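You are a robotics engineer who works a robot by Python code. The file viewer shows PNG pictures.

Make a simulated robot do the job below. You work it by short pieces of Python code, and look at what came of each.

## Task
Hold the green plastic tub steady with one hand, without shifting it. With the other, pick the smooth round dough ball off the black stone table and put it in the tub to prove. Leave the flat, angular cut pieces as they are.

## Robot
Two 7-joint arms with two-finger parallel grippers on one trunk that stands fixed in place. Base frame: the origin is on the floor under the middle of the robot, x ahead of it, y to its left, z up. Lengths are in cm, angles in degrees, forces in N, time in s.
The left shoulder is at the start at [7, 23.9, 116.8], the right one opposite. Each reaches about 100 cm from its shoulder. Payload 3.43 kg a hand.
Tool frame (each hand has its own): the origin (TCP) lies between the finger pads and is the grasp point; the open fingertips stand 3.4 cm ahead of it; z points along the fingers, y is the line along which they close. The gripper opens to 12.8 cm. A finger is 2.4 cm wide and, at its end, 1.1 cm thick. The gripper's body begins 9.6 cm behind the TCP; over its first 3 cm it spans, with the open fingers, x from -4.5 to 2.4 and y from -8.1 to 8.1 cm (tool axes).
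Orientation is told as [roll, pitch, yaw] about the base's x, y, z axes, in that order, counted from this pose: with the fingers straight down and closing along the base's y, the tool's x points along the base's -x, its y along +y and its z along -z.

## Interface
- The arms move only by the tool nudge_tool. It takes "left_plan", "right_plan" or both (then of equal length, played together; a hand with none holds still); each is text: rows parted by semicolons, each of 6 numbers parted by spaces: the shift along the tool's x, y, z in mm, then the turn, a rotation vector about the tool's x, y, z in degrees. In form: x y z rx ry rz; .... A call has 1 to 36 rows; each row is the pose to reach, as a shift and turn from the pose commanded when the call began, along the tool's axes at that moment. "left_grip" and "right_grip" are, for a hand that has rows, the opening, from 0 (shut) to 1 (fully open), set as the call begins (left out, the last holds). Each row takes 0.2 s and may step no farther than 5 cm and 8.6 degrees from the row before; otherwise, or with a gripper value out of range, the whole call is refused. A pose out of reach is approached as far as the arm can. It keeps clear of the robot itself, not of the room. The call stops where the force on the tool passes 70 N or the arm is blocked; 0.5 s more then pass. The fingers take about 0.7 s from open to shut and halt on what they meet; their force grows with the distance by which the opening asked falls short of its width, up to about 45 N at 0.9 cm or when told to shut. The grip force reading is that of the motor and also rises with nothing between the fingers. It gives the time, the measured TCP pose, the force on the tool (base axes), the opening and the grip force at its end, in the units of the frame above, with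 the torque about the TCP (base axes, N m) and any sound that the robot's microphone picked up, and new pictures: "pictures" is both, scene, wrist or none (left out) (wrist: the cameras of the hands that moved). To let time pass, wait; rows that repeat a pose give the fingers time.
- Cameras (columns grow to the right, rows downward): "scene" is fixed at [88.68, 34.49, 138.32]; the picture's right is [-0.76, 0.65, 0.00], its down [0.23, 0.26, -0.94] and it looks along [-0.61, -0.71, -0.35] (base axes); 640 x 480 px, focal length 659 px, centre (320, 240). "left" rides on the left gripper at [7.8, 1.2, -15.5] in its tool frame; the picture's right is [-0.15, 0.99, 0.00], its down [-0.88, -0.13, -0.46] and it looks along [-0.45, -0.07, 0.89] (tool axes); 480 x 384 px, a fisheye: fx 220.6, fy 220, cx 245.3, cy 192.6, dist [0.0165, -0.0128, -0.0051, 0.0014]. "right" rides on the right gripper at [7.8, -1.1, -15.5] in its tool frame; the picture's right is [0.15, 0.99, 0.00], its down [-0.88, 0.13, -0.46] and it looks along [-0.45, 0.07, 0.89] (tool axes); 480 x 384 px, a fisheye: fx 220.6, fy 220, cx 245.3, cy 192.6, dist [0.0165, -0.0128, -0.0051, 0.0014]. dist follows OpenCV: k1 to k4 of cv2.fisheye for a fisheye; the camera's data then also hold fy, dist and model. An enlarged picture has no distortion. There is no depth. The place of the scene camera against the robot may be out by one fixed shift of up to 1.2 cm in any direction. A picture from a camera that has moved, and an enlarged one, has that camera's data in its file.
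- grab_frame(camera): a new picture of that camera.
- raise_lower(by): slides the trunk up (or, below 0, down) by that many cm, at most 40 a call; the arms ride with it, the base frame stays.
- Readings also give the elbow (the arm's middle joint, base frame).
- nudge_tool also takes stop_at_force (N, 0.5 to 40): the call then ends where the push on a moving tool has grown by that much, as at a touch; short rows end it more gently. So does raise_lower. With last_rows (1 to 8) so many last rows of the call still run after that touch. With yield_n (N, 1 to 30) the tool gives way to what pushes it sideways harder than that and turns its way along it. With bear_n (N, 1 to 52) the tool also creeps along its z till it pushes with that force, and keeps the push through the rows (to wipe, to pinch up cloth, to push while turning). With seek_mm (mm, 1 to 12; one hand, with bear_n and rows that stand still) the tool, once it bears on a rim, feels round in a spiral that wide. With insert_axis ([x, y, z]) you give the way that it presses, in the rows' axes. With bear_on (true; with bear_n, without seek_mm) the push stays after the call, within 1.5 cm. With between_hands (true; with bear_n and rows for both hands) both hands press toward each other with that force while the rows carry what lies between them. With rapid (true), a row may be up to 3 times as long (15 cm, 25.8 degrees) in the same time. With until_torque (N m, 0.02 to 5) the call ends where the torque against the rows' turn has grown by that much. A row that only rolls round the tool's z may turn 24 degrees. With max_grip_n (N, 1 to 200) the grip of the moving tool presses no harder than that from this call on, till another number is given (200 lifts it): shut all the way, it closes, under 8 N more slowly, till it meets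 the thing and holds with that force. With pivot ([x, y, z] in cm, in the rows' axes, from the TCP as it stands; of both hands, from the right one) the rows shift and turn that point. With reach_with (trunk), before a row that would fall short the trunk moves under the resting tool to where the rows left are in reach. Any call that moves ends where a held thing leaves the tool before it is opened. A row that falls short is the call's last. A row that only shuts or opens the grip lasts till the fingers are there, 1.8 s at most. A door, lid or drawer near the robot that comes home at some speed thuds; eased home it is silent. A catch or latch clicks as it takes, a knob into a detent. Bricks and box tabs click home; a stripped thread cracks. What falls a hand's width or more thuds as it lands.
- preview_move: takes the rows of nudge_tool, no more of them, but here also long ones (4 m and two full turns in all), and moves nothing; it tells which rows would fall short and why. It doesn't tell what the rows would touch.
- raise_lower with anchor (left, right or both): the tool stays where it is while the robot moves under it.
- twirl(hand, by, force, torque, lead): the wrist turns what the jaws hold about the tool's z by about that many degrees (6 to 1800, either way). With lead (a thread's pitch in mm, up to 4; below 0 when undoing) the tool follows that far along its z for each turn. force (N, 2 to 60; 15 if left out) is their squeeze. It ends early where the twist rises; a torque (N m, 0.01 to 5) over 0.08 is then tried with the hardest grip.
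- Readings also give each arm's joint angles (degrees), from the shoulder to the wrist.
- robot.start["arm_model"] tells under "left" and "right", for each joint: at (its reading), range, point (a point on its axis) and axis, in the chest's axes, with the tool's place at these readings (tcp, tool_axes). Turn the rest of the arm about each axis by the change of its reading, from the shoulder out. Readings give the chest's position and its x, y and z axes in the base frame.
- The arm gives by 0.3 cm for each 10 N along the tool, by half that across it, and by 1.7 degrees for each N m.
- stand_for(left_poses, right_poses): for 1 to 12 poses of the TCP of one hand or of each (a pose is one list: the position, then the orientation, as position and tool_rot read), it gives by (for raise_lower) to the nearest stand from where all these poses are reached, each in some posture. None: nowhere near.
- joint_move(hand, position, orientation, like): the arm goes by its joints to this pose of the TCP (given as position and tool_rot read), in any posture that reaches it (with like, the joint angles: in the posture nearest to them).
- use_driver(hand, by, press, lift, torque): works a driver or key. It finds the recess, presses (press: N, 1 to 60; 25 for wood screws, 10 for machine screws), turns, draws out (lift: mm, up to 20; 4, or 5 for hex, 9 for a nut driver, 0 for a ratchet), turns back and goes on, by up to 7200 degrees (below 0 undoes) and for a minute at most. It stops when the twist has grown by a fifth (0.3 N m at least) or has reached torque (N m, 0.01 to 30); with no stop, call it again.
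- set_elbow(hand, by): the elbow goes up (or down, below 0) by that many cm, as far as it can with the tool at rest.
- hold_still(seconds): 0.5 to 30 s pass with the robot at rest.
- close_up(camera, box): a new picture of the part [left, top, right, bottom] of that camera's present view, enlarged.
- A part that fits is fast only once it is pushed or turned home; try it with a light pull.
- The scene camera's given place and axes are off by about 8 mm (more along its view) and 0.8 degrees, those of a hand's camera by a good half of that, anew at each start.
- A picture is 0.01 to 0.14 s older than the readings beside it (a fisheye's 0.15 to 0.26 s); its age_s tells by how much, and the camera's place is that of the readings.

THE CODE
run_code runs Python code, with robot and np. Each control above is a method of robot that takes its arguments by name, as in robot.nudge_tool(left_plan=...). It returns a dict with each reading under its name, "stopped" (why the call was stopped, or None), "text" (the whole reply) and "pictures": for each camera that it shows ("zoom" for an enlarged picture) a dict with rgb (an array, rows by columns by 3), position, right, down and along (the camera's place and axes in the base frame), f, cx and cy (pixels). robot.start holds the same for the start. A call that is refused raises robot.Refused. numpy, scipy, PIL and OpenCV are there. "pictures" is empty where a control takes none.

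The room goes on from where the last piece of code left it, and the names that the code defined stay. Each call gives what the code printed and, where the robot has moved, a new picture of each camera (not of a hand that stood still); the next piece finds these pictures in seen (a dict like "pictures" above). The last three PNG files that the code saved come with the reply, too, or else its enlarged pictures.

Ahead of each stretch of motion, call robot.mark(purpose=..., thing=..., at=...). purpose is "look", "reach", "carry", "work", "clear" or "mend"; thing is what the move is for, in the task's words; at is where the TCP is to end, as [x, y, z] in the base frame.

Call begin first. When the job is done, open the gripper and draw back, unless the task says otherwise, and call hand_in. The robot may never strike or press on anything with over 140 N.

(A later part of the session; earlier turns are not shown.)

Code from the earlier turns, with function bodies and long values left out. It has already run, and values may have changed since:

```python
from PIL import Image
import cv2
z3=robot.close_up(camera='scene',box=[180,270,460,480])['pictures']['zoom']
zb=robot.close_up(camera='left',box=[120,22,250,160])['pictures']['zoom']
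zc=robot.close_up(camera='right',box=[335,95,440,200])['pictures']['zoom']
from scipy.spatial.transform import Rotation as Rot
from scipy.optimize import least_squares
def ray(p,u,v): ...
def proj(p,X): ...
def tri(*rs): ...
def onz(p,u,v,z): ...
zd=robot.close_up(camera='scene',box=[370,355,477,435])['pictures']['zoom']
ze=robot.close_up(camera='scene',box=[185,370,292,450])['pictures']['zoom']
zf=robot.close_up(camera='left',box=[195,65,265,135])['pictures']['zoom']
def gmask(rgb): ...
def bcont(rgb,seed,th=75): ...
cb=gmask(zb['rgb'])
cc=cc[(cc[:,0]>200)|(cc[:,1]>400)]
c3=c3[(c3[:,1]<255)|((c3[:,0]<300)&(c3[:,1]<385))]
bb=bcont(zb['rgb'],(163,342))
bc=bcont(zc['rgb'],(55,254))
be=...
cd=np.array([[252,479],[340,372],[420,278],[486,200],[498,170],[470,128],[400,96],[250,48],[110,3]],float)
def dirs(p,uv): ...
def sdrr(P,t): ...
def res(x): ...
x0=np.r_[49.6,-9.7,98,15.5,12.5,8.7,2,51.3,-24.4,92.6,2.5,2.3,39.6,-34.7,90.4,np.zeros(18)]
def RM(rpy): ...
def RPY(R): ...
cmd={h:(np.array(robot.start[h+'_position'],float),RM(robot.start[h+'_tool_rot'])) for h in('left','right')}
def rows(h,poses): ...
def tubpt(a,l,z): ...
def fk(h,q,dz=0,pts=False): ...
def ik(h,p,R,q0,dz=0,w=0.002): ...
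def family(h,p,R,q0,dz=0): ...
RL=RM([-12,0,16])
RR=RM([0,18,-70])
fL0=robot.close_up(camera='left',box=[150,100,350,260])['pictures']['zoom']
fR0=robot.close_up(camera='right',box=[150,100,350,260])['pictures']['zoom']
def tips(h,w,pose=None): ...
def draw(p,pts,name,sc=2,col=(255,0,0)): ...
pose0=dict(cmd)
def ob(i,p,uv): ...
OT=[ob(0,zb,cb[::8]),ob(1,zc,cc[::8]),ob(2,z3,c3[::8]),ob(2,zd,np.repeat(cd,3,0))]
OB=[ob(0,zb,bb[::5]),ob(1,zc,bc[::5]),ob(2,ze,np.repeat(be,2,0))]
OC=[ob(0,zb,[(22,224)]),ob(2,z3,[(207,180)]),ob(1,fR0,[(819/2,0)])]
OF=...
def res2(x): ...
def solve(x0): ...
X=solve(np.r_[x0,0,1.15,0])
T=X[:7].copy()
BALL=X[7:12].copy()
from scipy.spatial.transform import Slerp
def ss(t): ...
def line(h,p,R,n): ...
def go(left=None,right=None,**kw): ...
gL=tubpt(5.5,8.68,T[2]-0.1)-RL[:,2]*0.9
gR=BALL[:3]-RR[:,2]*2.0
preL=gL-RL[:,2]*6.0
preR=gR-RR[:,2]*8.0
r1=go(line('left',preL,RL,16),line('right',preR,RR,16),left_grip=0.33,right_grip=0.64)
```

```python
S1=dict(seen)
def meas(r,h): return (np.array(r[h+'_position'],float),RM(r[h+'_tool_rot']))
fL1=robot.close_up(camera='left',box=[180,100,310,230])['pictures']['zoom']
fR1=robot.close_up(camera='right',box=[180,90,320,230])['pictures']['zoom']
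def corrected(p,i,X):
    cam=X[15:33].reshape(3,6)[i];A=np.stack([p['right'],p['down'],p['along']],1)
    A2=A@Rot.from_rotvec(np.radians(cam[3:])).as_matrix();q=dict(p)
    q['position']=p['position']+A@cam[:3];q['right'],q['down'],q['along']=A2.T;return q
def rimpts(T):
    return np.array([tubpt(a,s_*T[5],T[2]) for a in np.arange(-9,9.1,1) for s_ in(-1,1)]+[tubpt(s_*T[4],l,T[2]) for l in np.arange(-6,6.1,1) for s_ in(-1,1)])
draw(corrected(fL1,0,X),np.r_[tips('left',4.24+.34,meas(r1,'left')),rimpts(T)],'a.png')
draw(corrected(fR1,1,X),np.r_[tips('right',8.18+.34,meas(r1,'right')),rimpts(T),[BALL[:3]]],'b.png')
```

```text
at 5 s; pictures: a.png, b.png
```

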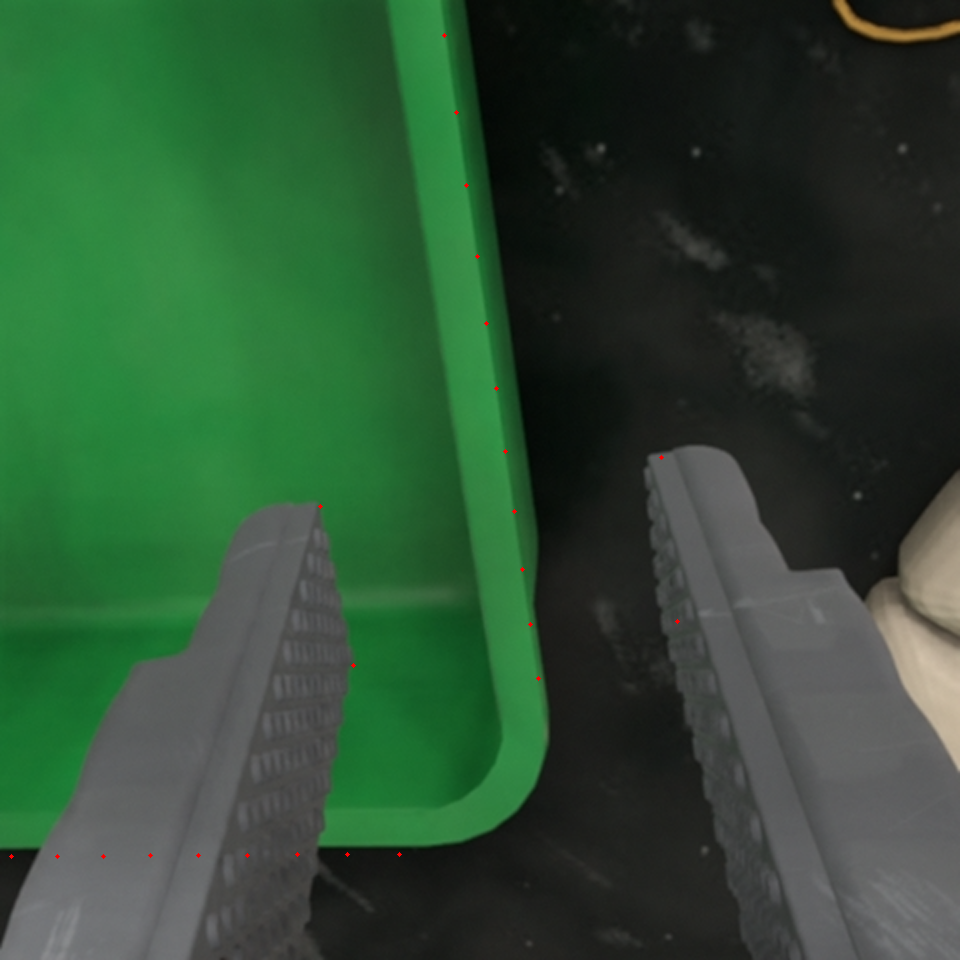

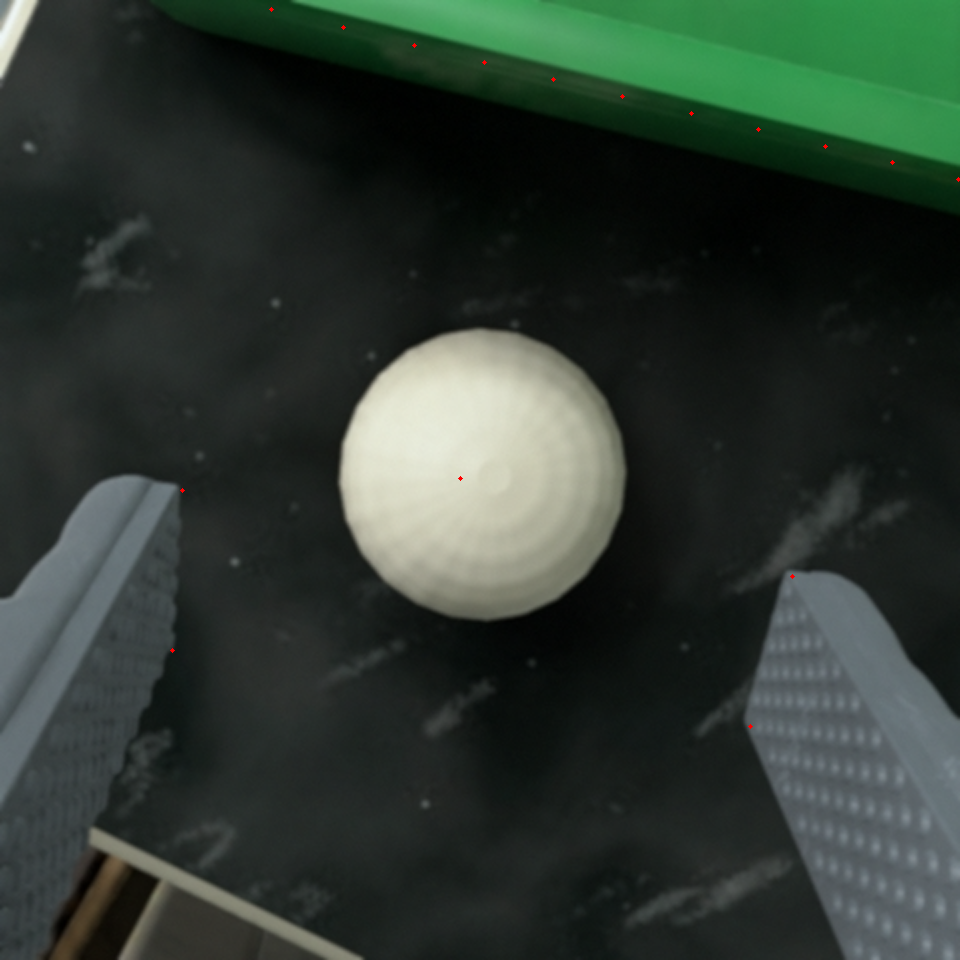

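```python
eL=np.array([(443,35),(456,112),(477,256),(497,388),(516,511),(533,624),(547,735),(520,810),(420,846),(340,846),(15,848)])/2
bR=bcont(fR1['rgb'],(240,237),110)
eR=np.array([(300,2),(500,50),(700,99),(950,162)])/2
cl=gmask(S1['left']['rgb']);cl=cl[((cl[:,0]<118)|(cl[:,1]<30))&(cl[:,0]<215)&(cl[:,1]<150)]
cr=gmask(S1['right']['rgb']);cr=cr[((cr[:,0]>395)|(cr[:,0]<185))&(cr[:,1]>15)]
OT+=[ob(0,fL1,np.repeat(eL,6,0)),ob(1,fR1,np.repeat(eR,6,0)),ob(0,S1['left'],cl[::6]),ob(1,S1['right'],cr[::6])]
OB+=[ob(1,fR1,bR[::4])]
OF+=[(ob(0,fL1,np.array([(320,503),(352,665),(648,456),(666,620)])/2),meas(r1,'left'),4.24),
     (ob(1,fR1,np.array([(179,486),(172,648),(787,571),(745,720)])/2),meas(r1,'right'),8.18)]
X=solve(X);T=X[:7].copy();BALL=X[7:12].copy()
cL=corrected(fL1,0,X);cR=corrected(fR1,1,X)
pl,Rl=meas(r1,'left');pr,Rr=meas(r1,'right')
for uv in [(428,256),(477,256),(468,511),(516,511)]: print(Rl.T@(onz(cL,uv[0]/2,uv[1]/2,T[2])-pl))
print('ball in tool',Rr.T@(BALL[:3]-pr),Rr.T@(onz(cR,483/2,474/2,BALL[2])-pr))
draw(cL,np.r_[tips('left',4.24+X[33],meas(r1,'left')),rimpts(T)],'a.png')
draw(cR,np.r_[tips('right',8.18+X[33],meas(r1,'right')),rimpts(T),[BALL[:3]]],'b.png')
# table height from specks seen by the left camera from two places
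czf=corrected(zf,0,X)
print(tri(ray(czf,294,88),ray(cL,696/2,152/2)),tri(ray(czf,248,102),ray(cL,601/2,148/2)),tri(ray(czf,413,43),ray(cL,902/2,148/2)))
```

```text
tub [ 50.48 -10.13  97.6   16.17  12.52   9.07   2.71] [0.07 0.04 0.17 0.27 0.04 0.03 0.13]
ball [ 51.91 -24.92  92.1    2.57   2.37] [0.05 0.05 0.21 0.03 0.18]
corner [ 40.14 -35.36  89.7 ]
[[-0.09  0.01  0.23 -0.22  0.22  0.12]
 [-0.44 -0.11  1.61 -0.34  0.29 -0.02]
 [-0.45  0.33  0.89 -0.08 -0.43  0.49]] [ 0.07  1.16 -0.17] 0.3751245582049969
[ 3.34 -0.53  7.36]
[3.27 0.2  7.2 ]
[-0.72 -0.54  7.36]
[-0.78  0.22  7.2 ]
ball in tool [-0.25  0.22 10.4 ] [-0.25  0.32 10.4 ]
(array([49.16,  1.67, 89.82]), [0.03, 0.03]) (array([49.37, -0.16, 89.83]), [0.01, 0.01]) (array([48.4 ,  5.88, 90.16]), [0.58, 0.58])
at 5 s; pictures: a.png, b.png
```

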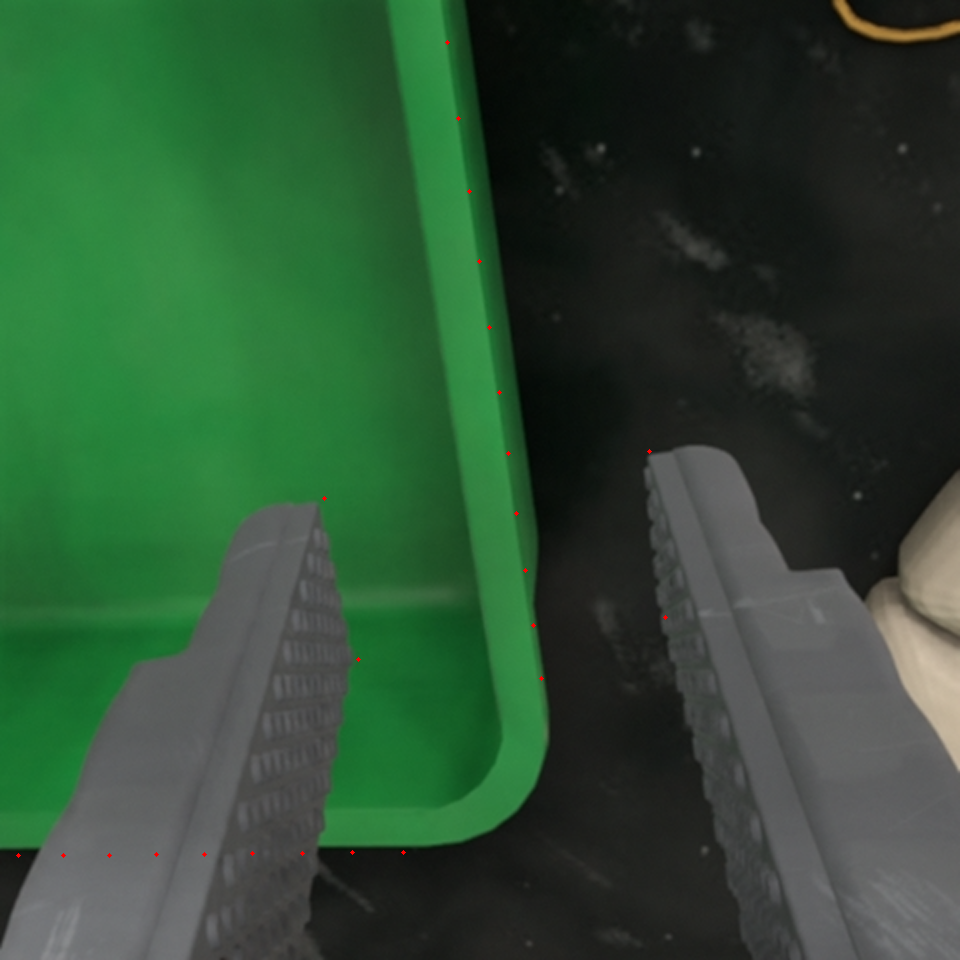

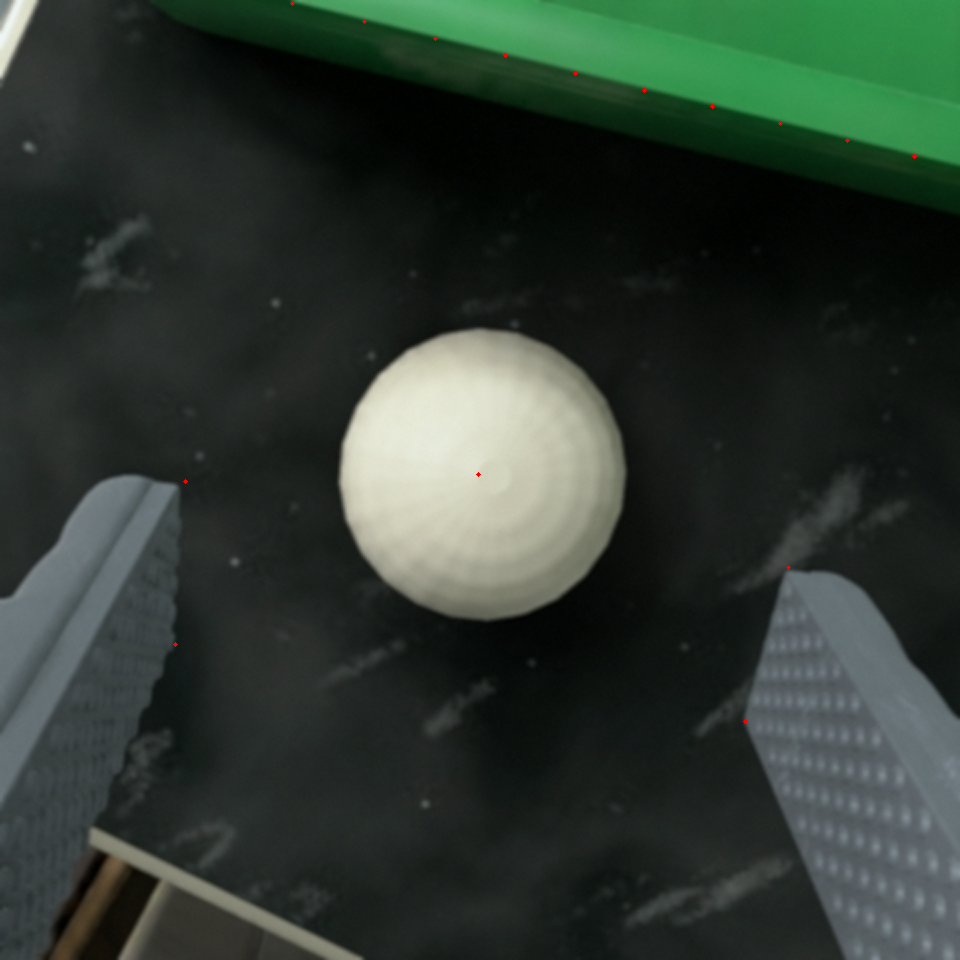

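```python
gL=cmd['left'][0]+RL@np.array([0,-0.12,6.7])
robot.mark(purpose='reach',thing='green plastic tub',at=[float(v) for v in gL])
r2=go(left=line('left',gL,RL,6))
fL2=robot.close_up(camera='left',box=[180,130,310,260])['pictures']['zoom']
pl,Rl=meas(r2,'left');cL=corrected(fL2,0,X)
draw(cL,np.r_[tips('left',4.24,(pl,Rl)),rimpts(T),[pl+Rl@[x,0,0.6] for x in(-1.2,0,1.2)]],'a.png')
print(Rl.T@(tubpt(5.5,8.7,T[2]-.2)-pl))
```

```text
clock: 6.4
left_position: [53.1, -0.4, 98.05]
left_tool_rot: [-11.8, 0.0, 16.1]
left_ft_force: [0.3, -0.2, -0.6]
left_torque: [0.0, -0.01, -0.02]
left_width: 4.24
left_gripper_force: 0.1
left_joint angles: [102.6, 23.0, -98.3, 112.4, -83.7, 71.1, -75.3]
left_elbow: [46.95, 37.43, 125.23]
right_position: [52.66, -27.82, 102.06]
right_tool_rot: [0.4, 18.0, -69.8]
right_ft_force: [0.6, -0.6, -0.9]
right_torque: [0.01, 0.0, -0.01]
right_width: 8.18
right_gripper_force: 0.1
right_joint angles: [-39.6, 136.6, 28.8, 111.0, -41.7, 55.7, -79.9]
right_elbow: [29.76, -52.12, 139.98]
left joints allow a turn about the tool's z of: [90.0, -280.0]
trunk travel left (down, up): [-64.8, 29.2]
chest position: [0.51, -0.12, 116.71]
chest axes: [[1.0, 0.0, -0.004], [0.0, 1.0, 0.001], [0.004, -0.001, 1.0]]
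[-0.27  0.22  0.62]
at 6 s; pictures: scene, left, a.png
```

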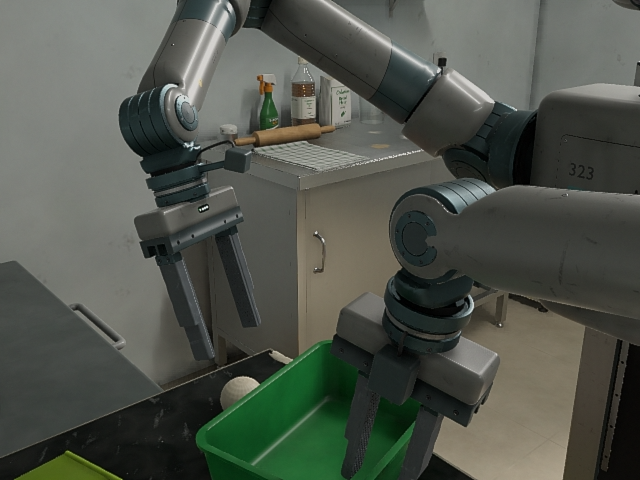

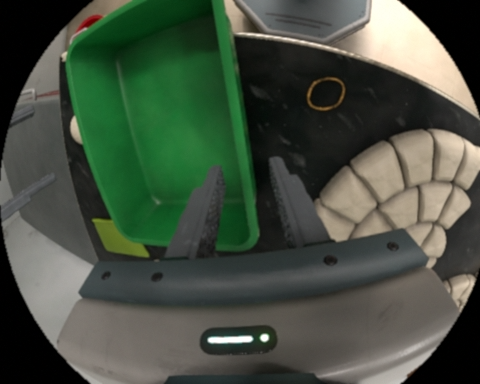

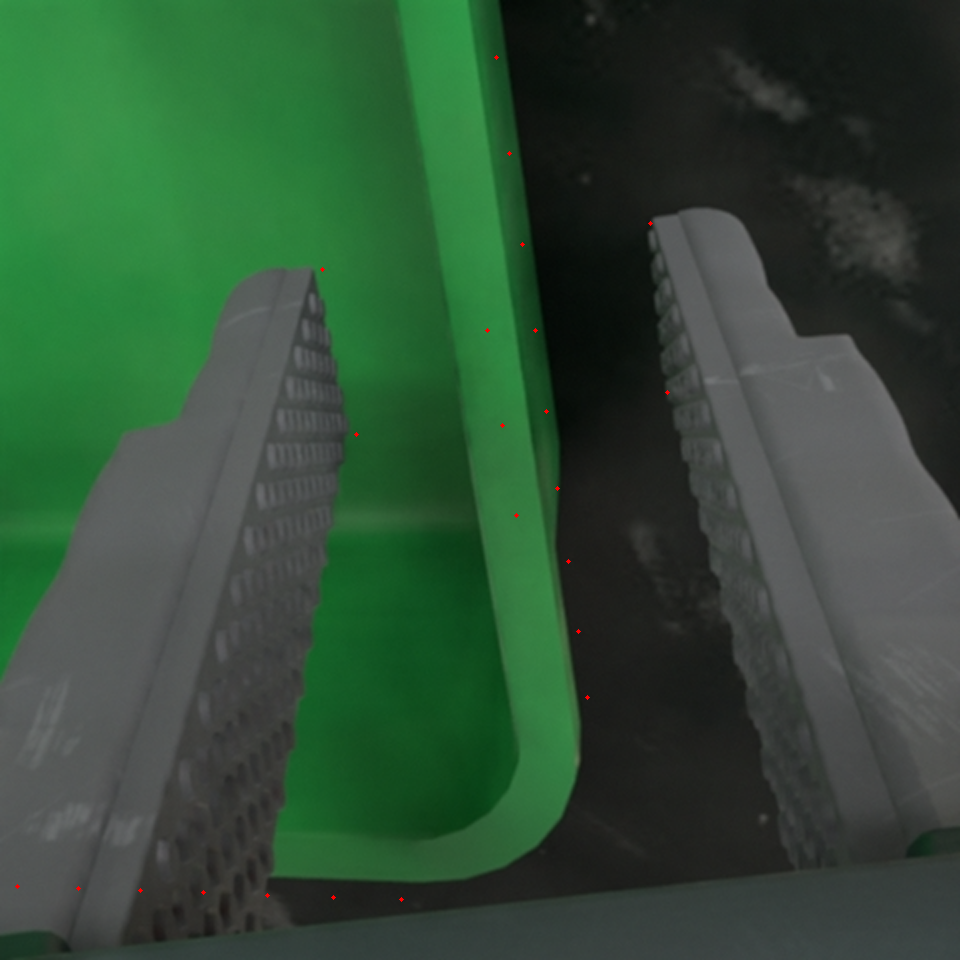

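```python
robot.mark(purpose='work',thing='green plastic tub (hold it steady)',at=[float(v) for v in gL])
r3=go(left=[cmd['left']],left_grip=0.0,max_grip_n=15)
z3b=robot.close_up(camera='scene',box=[180,270,460,480])['pictures']['zoom']
fL3=robot.close_up(camera='left',box=[180,130,310,260])['pictures']['zoom']
```

```text
clock: 9.6
left_position: [53.1, -0.41, 98.07]
left_tool_rot: [-11.4, 0.0, 15.9]
left_ft_force: [0.3, 0.3, 0.2]
left_mean force: [0.0, -0.03, 0.06]
left_torque: [0.12, 0.07, -0.01]
left_width: 0.24
left_gripper_force: 14.7
left_joint angles: [102.6, 22.9, -98.2, 112.2, -83.6, 71.3, -75.4]
left_elbow: [47.05, 37.59, 125.29]
right_position: [52.67, -27.82, 102.05]
right_tool_rot: [0.3, 18.1, -69.8]
right_ft_force: [0.4, 0.0, 0.0]
right_mean force: [0.08, -0.07, -0.06]
right_torque: [0.02, 0.0, 0.0]
right_width: 8.18
right_gripper_force: 0.0
right_joint angles: [-39.6, 136.6, 28.8, 111.0, -41.7, 55.7, -79.9]
right_elbow: [29.76, -52.12, 139.98]
left joints allow a turn about the tool's z of: [90.0, -280.0]
trunk travel left (down, up): [-64.8, 29.2]
chest position: [0.53, -0.13, 116.71]
chest axes: [[1.0, 0.0, -0.0042], [0.0, 1.0, 0.001], [0.0042, -0.001, 1.0]]
at 10 s; pictures: scene, left, 039_zoom.png, 040_zoom.png
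```

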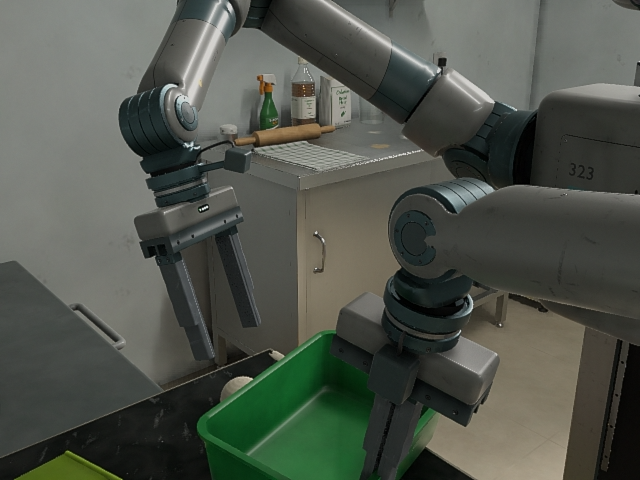

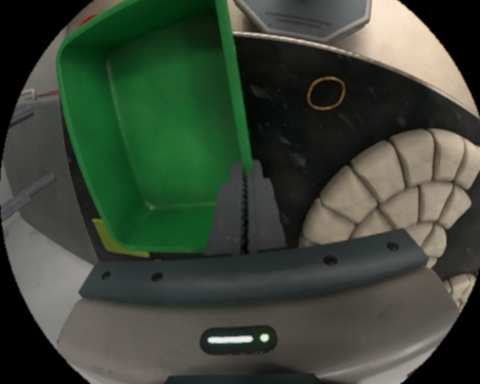

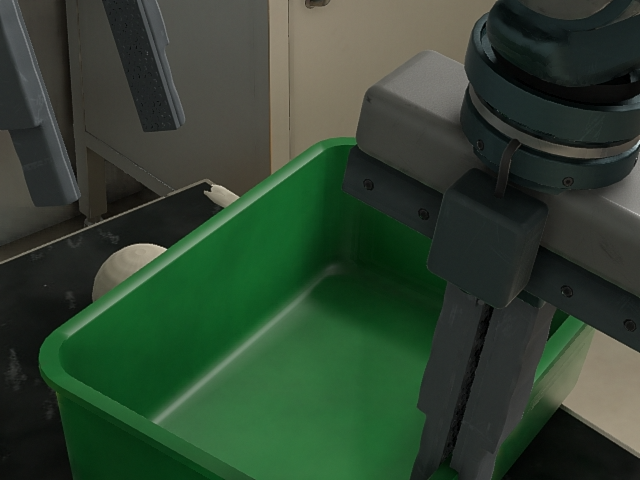

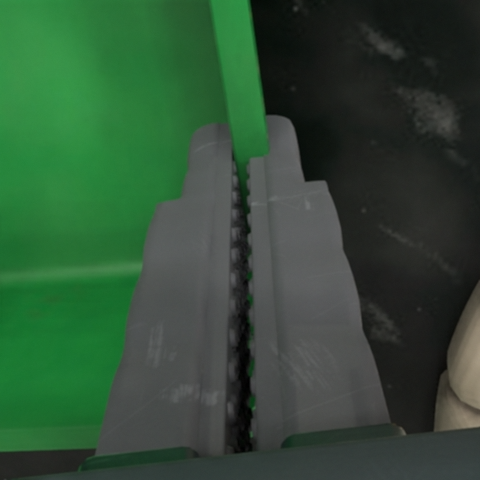

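```python
R3=robot.grab_frame(camera='right')['pictures']['right']
fR3=robot.close_up(camera='right',box=[160,0,420,190])['pictures']['zoom']
L3=seen['left']
c3b=gmask(z3b['rgb']);c3b=c3b[((c3b[:,0]<335)&(c3b[:,1]<360))]
cl3=gmask(L3['rgb']);cl3=cl3[((cl3[:,0]<100)|(cl3[:,1]<40))&(cl3[:,0]<150)&(cl3[:,1]<200)&(cl3[:,1]>3)]
cr3=gmask(R3['rgb']);cr3=cr3[((cr3[:,0]>397)|(cr3[:,0]<183))&(cr3[:,1]>15)]
Image.fromarray(np.hstack([cv2.resize(S1['right']['rgb'][:200,140:440],None,fx=2.5,fy=2.5),cv2.resize(R3['rgb'][:200,140:440],None,fx=2.5,fy=2.5)])).save('a.png')
Image.fromarray((z3['rgb']//2+z3b['rgb']//2)).save('b.png')
```

```text
at 10 s; pictures: a.png, b.png
```

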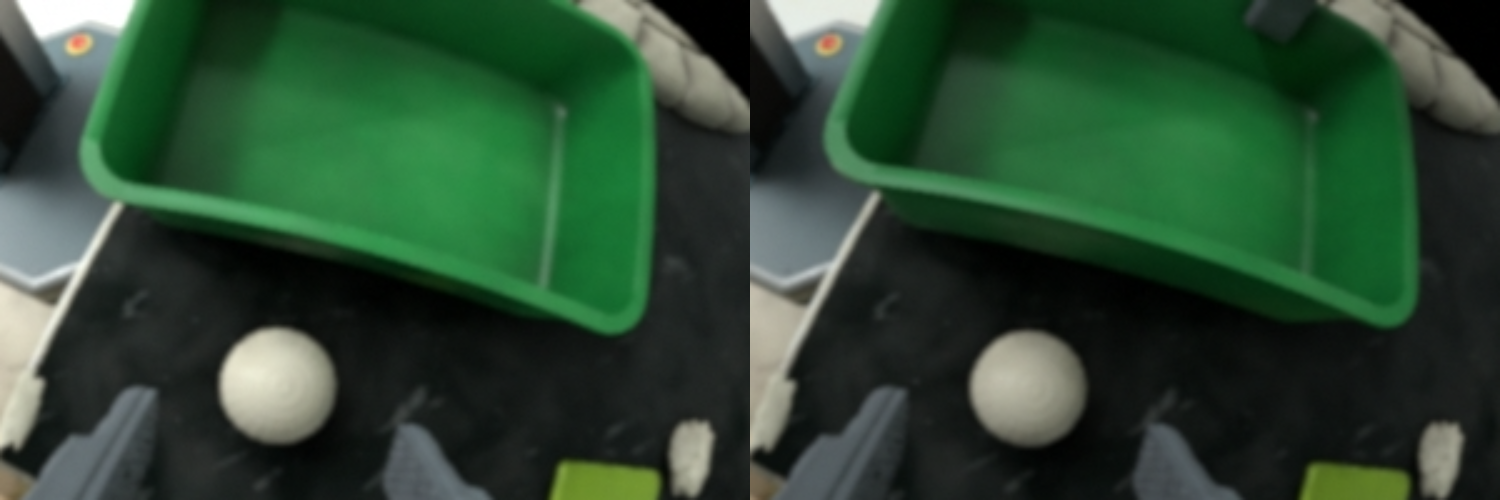

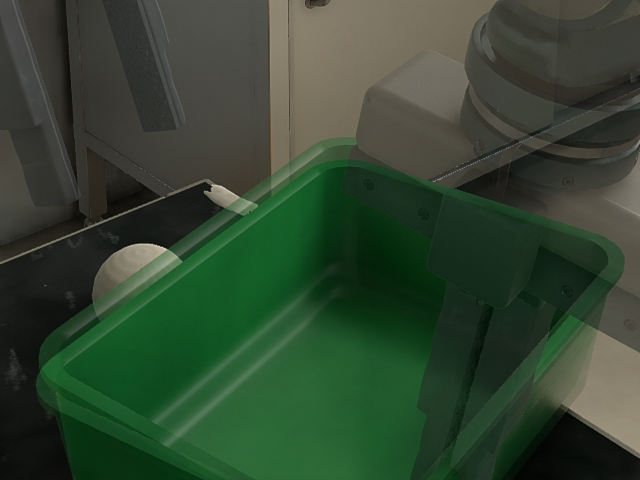

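```python
RT=Rot.from_euler('z',T[3],degrees=True).as_matrix();piv=tubpt(5.5,8.3,T[2]-1)
def fitpose(obs):
    Os=[]
    for i,p,uv in obs:
        q=corrected(p,i,X);Os.append((q['position'],dirs(q,uv)))
    def f(x):
        R=RT@Rot.from_rotvec(np.radians(x[3:])).as_matrix()@RT.T;t=RT@x[:3];out=[]
        for o,D in Os:
            o2=R.T@(o-piv-t)+piv;D2=D@R
            out.append(sdrr(o2+D2*((T[2]-o2[2])/D2[:,2])[:,None],T)/0.15)
        out.append(x/[.3,1,.2,10,2,2])
        return np.concatenate(out)
    s=least_squares(f,np.zeros(6),loss='soft_l1');print(s.x,np.sqrt(np.diag(np.linalg.inv(s.jac.T@s.jac))),np.sqrt(np.mean(s.fun**2)));return s.x
e3=np.repeat(np.array([(249,2),(258,75),(267,150),(20,449),(90,450)],float),4,0)
c3a=c3[(c3[:,0]<335)]
d0=fitpose([(2,z3,c3a[::6]),(0,S1['left'],cl[::5]),(1,S1['right'],cr[::5]),(0,fL1,np.repeat(eL,2,0))])
d1=fitpose([(2,z3b,c3b[::6]),(0,L3,cl3[::5]),(1,R3,cr3[::5]),(0,fL3,e3)])
# the same left rim edge just before and after the grip, in the tub's axes
for p,uv in((fL2,[(470/2,2),(517/2,330/2)]),(fL3,[(249,2),(267,150)])):
    print([RT.T@(onz(corrected(p,0,X),u,v,T[2])-np.r_[T[:2],0]) for u,v in uv])
```

```text
[-0.02  0.   -0.05 -0.29 -0.3  -0.05] [0.06 0.03 0.06 0.25 0.23 0.23] 0.8544794596467187
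[-0.16  0.12 -0.13 -5.72 -1.07  0.34] [0.08 0.04 0.09 0.36 0.27 0.28] 0.9523634068868482
[array([ 0.45,  8.89, 97.6 ]), array([ 3.99,  8.87, 97.6 ])]
[array([ 0.46,  9.25, 97.6 ]), array([ 3.62,  9.18, 97.6 ])]
at 10 s; pictures: none, as the robot has not moved
```

```python
RL2=RM([-6.1,0,16])
gL2=gL+RT@np.array([0,-0.30,0.08])
robot.mark(purpose='mend',thing='green plastic tub (let it sit flat in the grip)',at=[float(v) for v in gL2])
r4=go(left=line('left',gL2,RL2,5))
z3c=robot.close_up(camera='scene',box=[180,270,460,480])['pictures']['zoom']
R4=robot.grab_frame(camera='right')['pictures']['right'];L4=robot.grab_frame(camera='left')['pictures']['left']
Image.fromarray((z3['rgb']//2+z3c['rgb']//2)).save('b.png')
Image.fromarray(cv2.resize(S1['right']['rgb'][:200,140:440]//2+R4['rgb'][:200,140:440]//2,None,fx=3,fy=3)).save('a.png')
c3b=gmask(z3c['rgb']);c3b=c3b[((c3b[:,0]<300)&(c3b[:,1]<380))]
cl3=gmask(L4['rgb']);cl3=cl3[((cl3[:,0]<100)|(cl3[:,1]<40))&(cl3[:,0]<150)&(cl3[:,1]<200)&(cl3[:,1]>3)]
cr3=gmask(R4['rgb']);cr3=cr3[((cr3[:,0]>397)|(cr3[:,0]<183))&(cr3[:,1]>15)]
d2=fitpose([(2,z3c,c3b[::6]),(0,L4,cl3[::5]),(1,R4,cr3[::5])])
```

```text
clock: 11.1
left_position: [53.14, -0.67, 98.23]
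left_tool_rot: [-6.1, -0.1, 16.1]
left_ft_force: [0.7, 0.4, -1.1]
left_torque: [0.01, 0.02, 0.04]
left_width: 0.24
left_gripper_force: 15.4
left_joint angles: [103.9, 19.4, -99.1, 109.1, -80.9, 75.7, -75.7]
left_elbow: [47.53, 35.24, 126.26]
right_position: [52.66, -27.81, 102.06]
right_tool_rot: [0.3, 18.0, -69.8]
right_ft_force: [1.0, -0.5, -0.7]
right_torque: [-0.02, 0.01, -0.01]
right_width: 8.18
right_gripper_force: 0.1
right_joint angles: [-39.6, 136.6, 28.8, 111.1, -41.7, 55.7, -79.9]
right_elbow: [29.76, -52.12, 139.98]
left joints allow a turn about the tool's z of: [90.0, -280.0]
trunk travel left (down, up): [-64.8, 29.2]
chest position: [0.52, -0.14, 116.71]
chest axes: [[1.0, 0.0, -0.0041], [0.0, 1.0, 0.0011], [0.0041, -0.0011, 1.0]]
[-0.21  0.14  0.01 -0.65 -1.47  0.79] [0.1  0.07 0.1  0.47 0.33 0.32] 1.0047469719133002
at 11 s; pictures: scene, left, b.png, a.png
```

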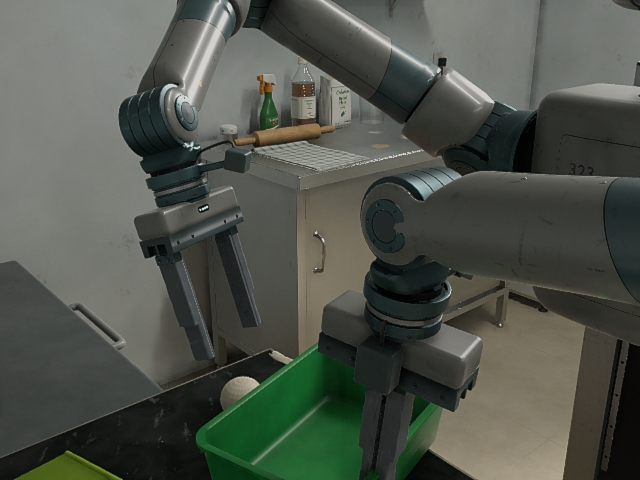

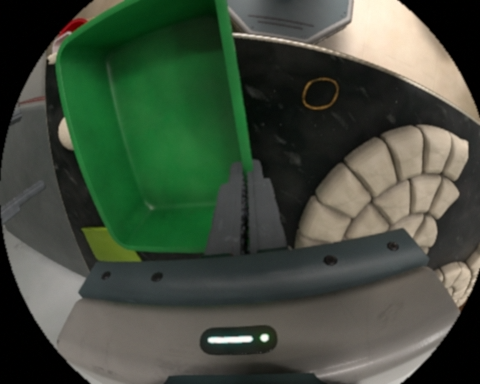

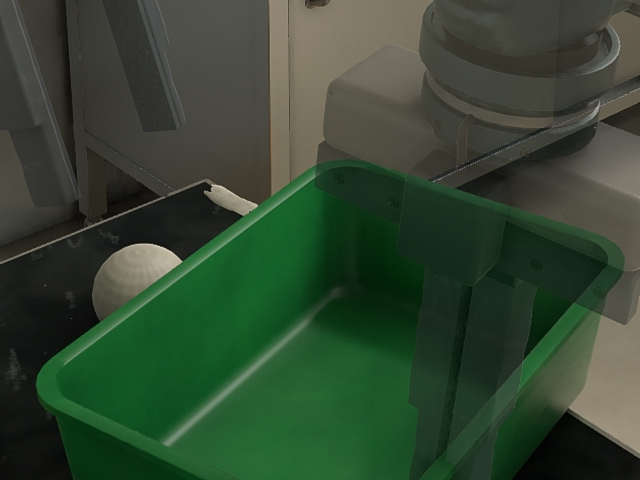

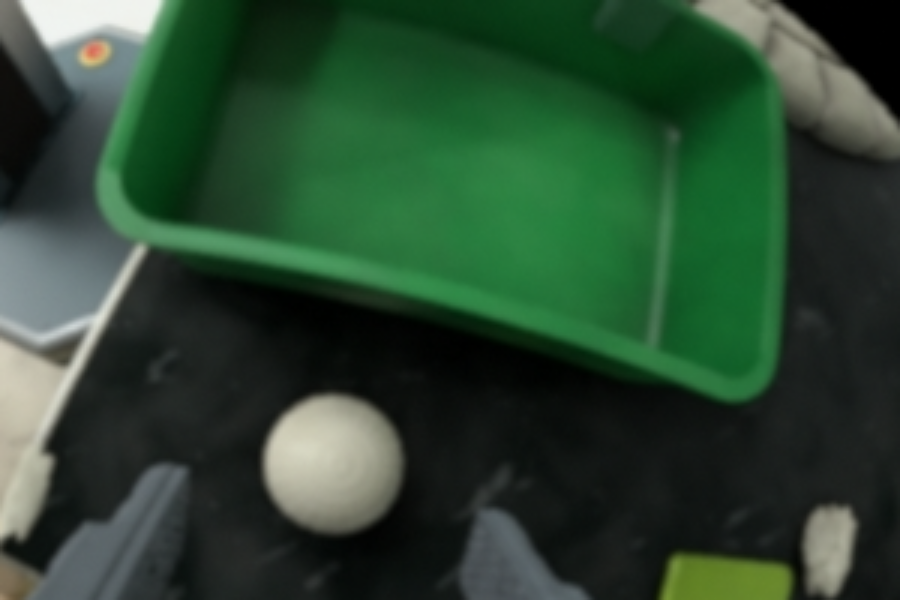

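```python
gR=cmd['right'][0]+RR@np.array([-0.2,0.3,8.25])
pR=tubpt(-2.5,-1.2,0)-RR[:,2]*2.1;pR[2]=gR[2]+0.35
print(gR,pR)
pv=robot.preview_move(right_plan=rows('right',[(gR,RR),(gR+[0,0,11],RR),(pR+[0,0,11],RR),(pR,RR),(pR-RR[:,2]*16,RR)]))['text'];print(pv)
if pv.startswith('every row'):
    robot.mark(purpose='reach',thing='smooth round dough ball',at=[float(v) for v in gR])
    r5=go(right=line('right',gR,RR,7))
    fR5=robot.close_up(camera='right',box=[175,110,325,260])['pictures']['zoom']
    s5=robot.close_up(camera='scene',box=[180,340,310,440])['pictures']['zoom']
```

```text
[ 52.08 -25.61  94.08] [ 48.63 -12.59  94.43]
every row is in reach
clock: 12.9
left_position: [53.19, -0.68, 98.21]
left_tool_rot: [-6.1, -0.1, 16.1]
left_ft_force: [0.3, 0.1, -0.9]
left_torque: [0.02, -0.01, 0.04]
left_width: 0.24
left_gripper_force: 15.2
left_joint angles: [103.8, 19.4, -99.2, 109.0, -80.9, 75.6, -75.8]
left_elbow: [47.55, 35.01, 126.41]
right_position: [51.97, -25.59, 94.14]
right_tool_rot: [0.3, 18.1, -69.9]
right_ft_force: [-0.2, 0.0, -0.2]
right_torque: [0.0, 0.01, 0.0]
right_width: 8.18
right_gripper_force: 0.0
right_joint angles: [-49.4, 137.8, 30.1, 114.1, -49.5, 45.9, -74.4]
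right_elbow: [33.9, -51.55, 135.99]
right joints allow a turn about the tool's z of: [260.0, -110.0]
trunk travel left (down, up): [-64.8, 29.2]
chest position: [0.48, -0.08, 116.81]
chest axes: [[1.0, 0.0, -0.0043], [0.0, 1.0, 0.001], [0.0043, -0.001, 1.0]]
at 13 s; pictures: scene, right, 051_zoom.png, 052_zoom.png
```

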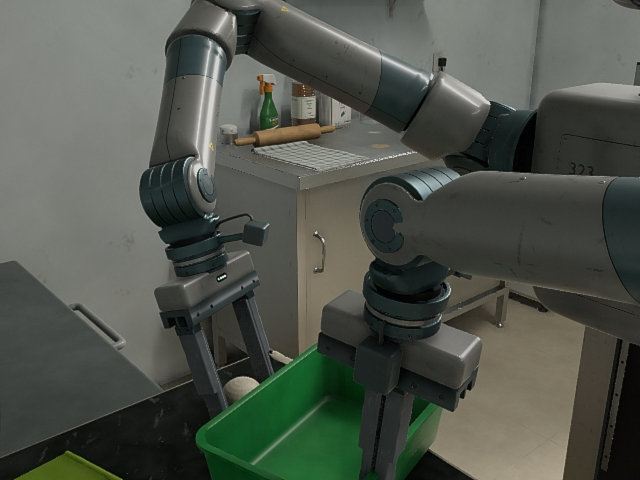

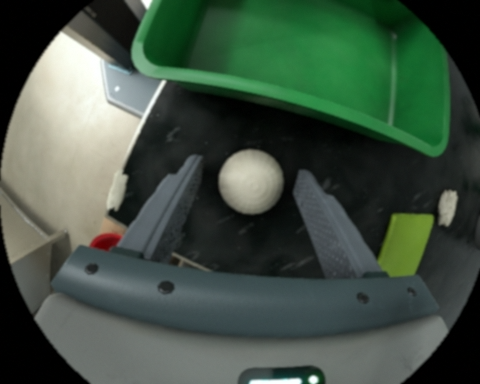

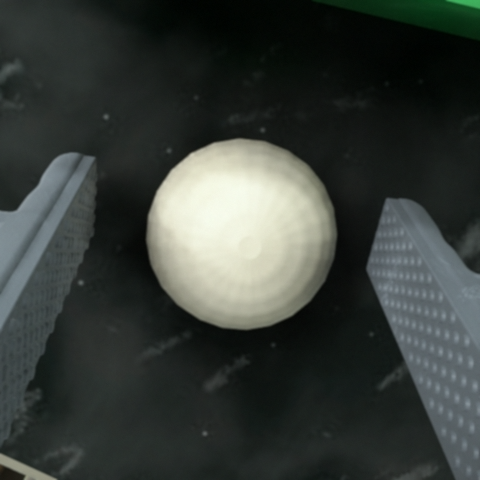

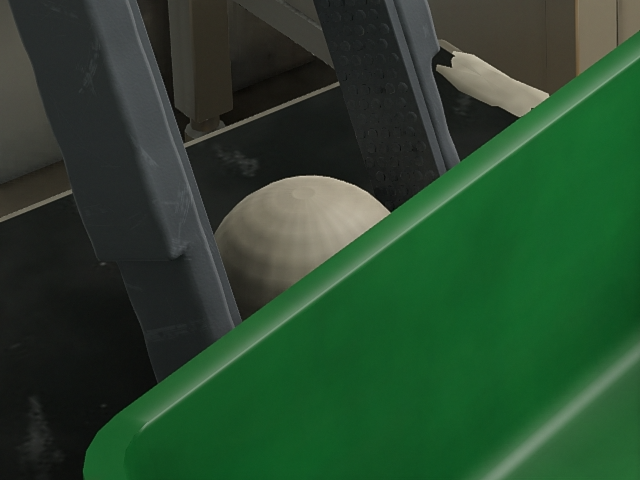

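```python
pr,Rr=meas(r5,'right');q=corrected(fR5,1,X)
D=dirs(q,bcont(fR5['rgb'],(240,234),110));m=D.mean(0);m/=np.linalg.norm(m);ang=np.arccos(D@m).mean()
bt=Rr.T@(q['position']+m*2.57/np.sin(ang)-pr);print('ball in tool',bt)
if abs(bt[0])<0.6 and bt[2]<2.8:
    robot.mark(purpose='reach',thing='smooth round dough ball (grip it)',at=[float(v) for v in gR])
    r6=go(right=[cmd['right']],right_grip=0.0,max_grip_n=6)
    fR6=robot.close_up(camera='right',box=[175,110,325,260])['pictures']['zoom']
```

```text
ball in tool [-0.45  0.31  2.74]
clock: 16.3
left_position: [53.18, -0.68, 98.22]
left_tool_rot: [-6.1, -0.1, 16.1]
left_ft_force: [0.4, 0.8, -0.1]
left_mean force: [0.13, -0.04, -0.68]
left_torque: [0.04, 0.03, 0.0]
left_width: 0.24
left_gripper_force: 15.3
left_joint angles: [103.8, 19.4, -99.2, 109.0, -80.9, 75.7, -75.8]
left_elbow: [47.55, 35.01, 126.41]
right_position: [52.01, -25.55, 94.15]
right_tool_rot: [0.0, 18.0, -69.7]
right_ft_force: [0.2, -0.1, 0.2]
right_mean force: [0.2, -0.01, 0.13]
right_torque: [0.0, -0.01, -0.01]
right_width: 3.6
right_gripper_force: 4.4
right_joint angles: [-49.5, 137.9, 30.2, 113.9, -49.2, 46.2, -74.5]
right_elbow: [33.99, -51.43, 136.38]
right joints allow a turn about the tool's z of: [260.0, -110.0]
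trunk travel left (down, up): [-64.8, 29.2]
chest position: [0.47, -0.07, 116.81]
chest axes: [[1.0, 0.0, -0.0042], [0.0, 1.0, 0.001], [0.0042, -0.001, 1.0]]
at 16 s; pictures: scene, right, 055_zoom.png
```

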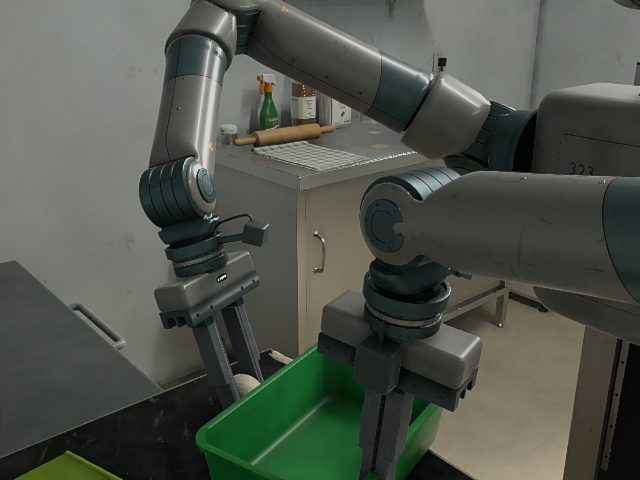

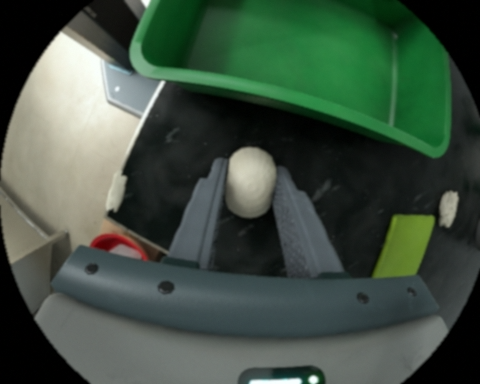

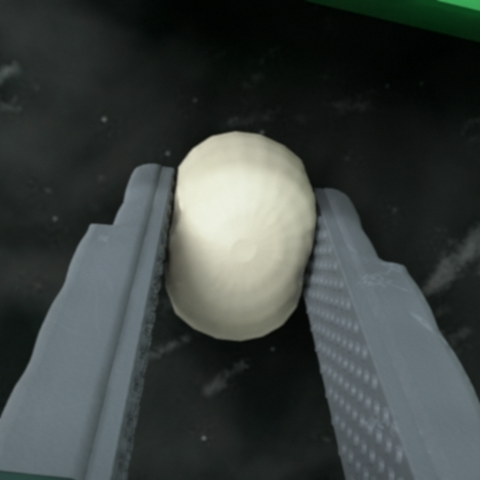

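```python
off=np.array([-0.3,0,2.4])
b0=gR+RR@off; b1=tubpt(-2.3,-1.2,b0[2]+0.4)
RR2=RM([0,21,-70]);sl=Slerp([0,1],Rot.from_matrix([RR,RR2]))
H1,H2=6.5,5.3
pts=[b0+[0,0,z] for z in np.linspace(0,H1,20)]
pts+=[b0+(b1-b0)*(1-np.cos(a))/2+[0,0,H1+H2*np.sin(a)] for a in np.linspace(0,np.pi,60)[1:]]
pts+=[b1+[0,0,z] for z in np.linspace(H1,0,20)[1:]]
pts=np.array(pts);sarc=np.r_[0,np.cumsum(np.linalg.norm(np.diff(pts,axis=0),axis=1))]
n=22;plan=[]
for k in range(1,n+1):
    u=min(1,ss(k/n));b=np.array([np.interp(u*sarc[-1],sarc,pts[:,i]) for i in range(3)]);R=sl(u).as_matrix();plan.append((b-R@off,R))
gf=robot.grab_frame(camera='right');w=gf.get('right_width',r6['right_width']);print('width now',w,gf.get('clock'),gf.get('right_gripper_force'))
robot.mark(purpose='carry',thing='smooth round dough ball (into the green tub)',at=[float(v) for v in plan[-1][0]])
r7=go(right=plan,right_grip=(w-0.03)/12.8,max_grip_n=4)
fR7=robot.close_up(camera='right',box=[175,110,325,260])['pictures']['zoom']
fL7=robot.close_up(camera='left',box=[60,20,240,200])['pictures']['zoom']
s7=robot.close_up(camera='scene',box=[180,270,460,480])['pictures']['zoom']
```

```text
width now 3.6 None None
clock: 21.2
left_position: [53.18, -0.64, 98.2]
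left_tool_rot: [-6.1, -0.1, 16.1]
left_ft_force: [0.9, 0.9, -1.1]
left_torque: [0.04, 0.04, 0.0]
left_width: 0.24
left_gripper_force: 15.1
left_joint angles: [103.9, 19.4, -99.1, 109.0, -80.8, 75.7, -75.8]
left_elbow: [47.32, 34.95, 126.13]
right_position: [48.73, -12.33, 94.85]
right_tool_rot: [0.3, 20.7, -69.9]
right_ft_force: [-1.2, -1.0, 0.0]
right_torque: [0.0, -0.01, 0.01]
right_width: 3.57
right_gripper_force: 1.6
right_joint angles: [-55.3, 147.0, 42.8, 120.7, -55.1, 39.8, -53.2]
right_elbow: [38.89, -45.5, 136.17]
right joints allow a turn about the tool's z of: [220.0, -120.0]
trunk travel left (down, up): [-64.8, 29.2]
chest position: [0.51, -0.17, 116.73]
chest axes: [[1.0, 0.0, -0.0043], [0.0, 1.0, 0.0006], [0.0043, -0.0006, 1.0]]
at 21 s; pictures: scene, right, 059_zoom.png, 060_zoom.png, 061_zoom.png
```

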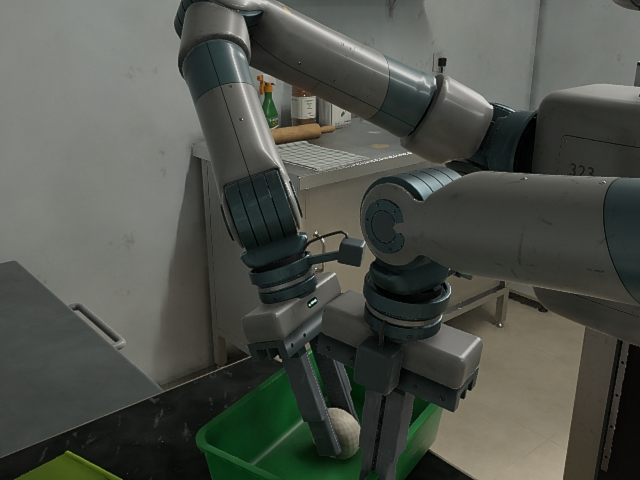

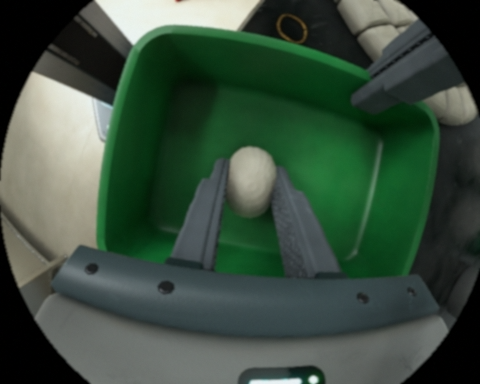

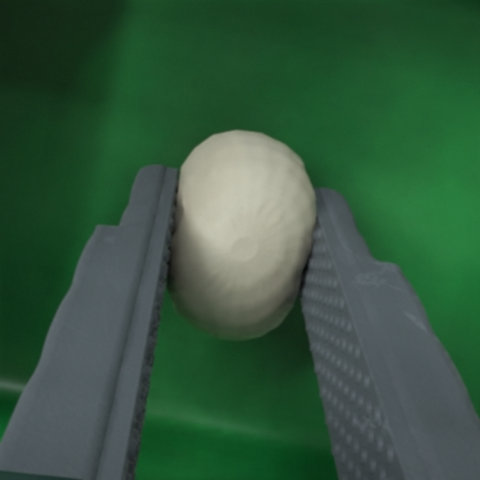

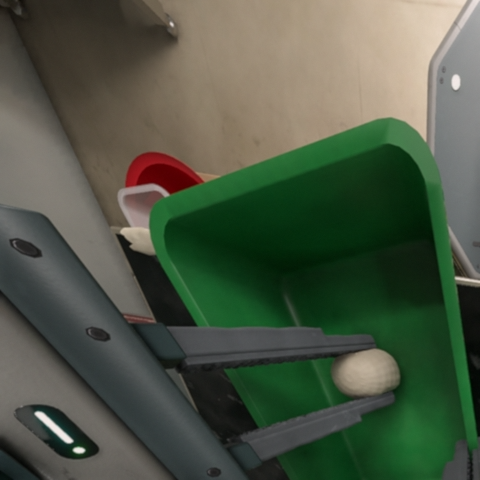

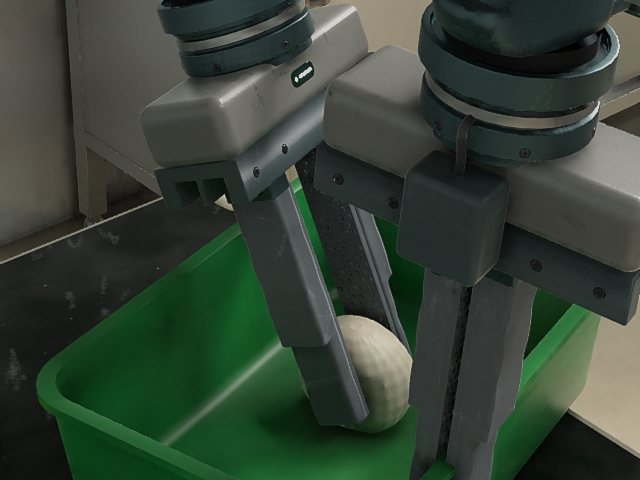

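```python
pD=cmd['right'][0]+[0,0,-0.4]
robot.mark(purpose='carry',thing='smooth round dough ball (set it on the tub floor)',at=[float(v) for v in pD])
r8=go(right=line('right',pD,RR2,2))
pU=pD-RR2[:,2]*19
robot.mark(purpose='clear',thing='smooth round dough ball',at=[float(v) for v in pU])
r9=go(right=[cmd['right']]*3+line('right',pU,RR2,10),right_grip=0.62)
fR9=robot.close_up(camera='right',box=[175,60,325,210])['pictures']['zoom']
s9=robot.close_up(camera='scene',box=[180,270,460,480])['pictures']['zoom']
```

```text
clock: 22.1
left_position: [53.27, -0.57, 98.22]
left_tool_rot: [-6.1, 0.0, 16.1]
left_ft_force: [-0.4, 0.1, -2.3]
left_torque: [0.03, 0.1, 0.03]
left_width: 0.24
left_gripper_force: 14.6
left_joint angles: [103.8, 19.4, -99.1, 108.9, -80.7, 75.7, -75.9]
left_elbow: [47.32, 34.95, 126.13]
right_position: [48.85, -12.36, 94.34]
right_tool_rot: [0.3, 20.7, -69.9]
right_ft_force: [-0.7, 0.4, 3.5]
right_torque: [0.0, 0.03, 0.03]
right_width: 3.57
right_gripper_force: 2.1
right_joint angles: [-55.7, 147.1, 42.6, 120.7, -55.5, 39.3, -53.2]
right_elbow: [38.97, -45.3, 135.7]
right joints allow a turn about the tool's z of: [220.0, -120.0]
trunk travel left (down, up): [-64.8, 29.2]
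chest position: [0.5, -0.17, 116.73]
chest axes: [[1.0, 0.0, -0.0043], [0.0, 1.0, 0.0005], [0.0043, -0.0005, 1.0]]
clock: 25.5
left_position: [53.27, -0.62, 98.26]
left_tool_rot: [-6.1, -0.1, 16.1]
left_ft_force: [-0.1, 0.1, -1.4]
left_torque: [0.07, 0.0, -0.02]
left_width: 0.24
left_gripper_force: 15.3
left_joint angles: [103.9, 19.4, -99.1, 108.9, -80.7, 75.7, -75.8]
left_elbow: [47.32, 34.95, 126.13]
right_position: [51.09, -18.76, 111.81]
right_tool_rot: [0.1, 21.0, -69.8]
right_ft_force: [0.3, 0.3, 0.6]
right_torque: [0.01, 0.0, -0.02]
right_width: 7.98
right_gripper_force: 0.1
right_joint angles: [-41.8, 137.5, 50.4, 110.4, -40.0, 66.5, -64.2]
right_elbow: [30.73, -51.17, 140.07]
right joints allow a turn about the tool's z of: [250.0, -120.0]
trunk travel left (down, up): [-64.8, 29.2]
chest position: [0.49, -0.21, 116.72]
chest axes: [[1.0, 0.0, -0.0042], [0.0, 1.0, 0.0009], [0.0042, -0.0009, 1.0]]
at 25 s; pictures: scene, right, 065_zoom.png, 066_zoom.png
```

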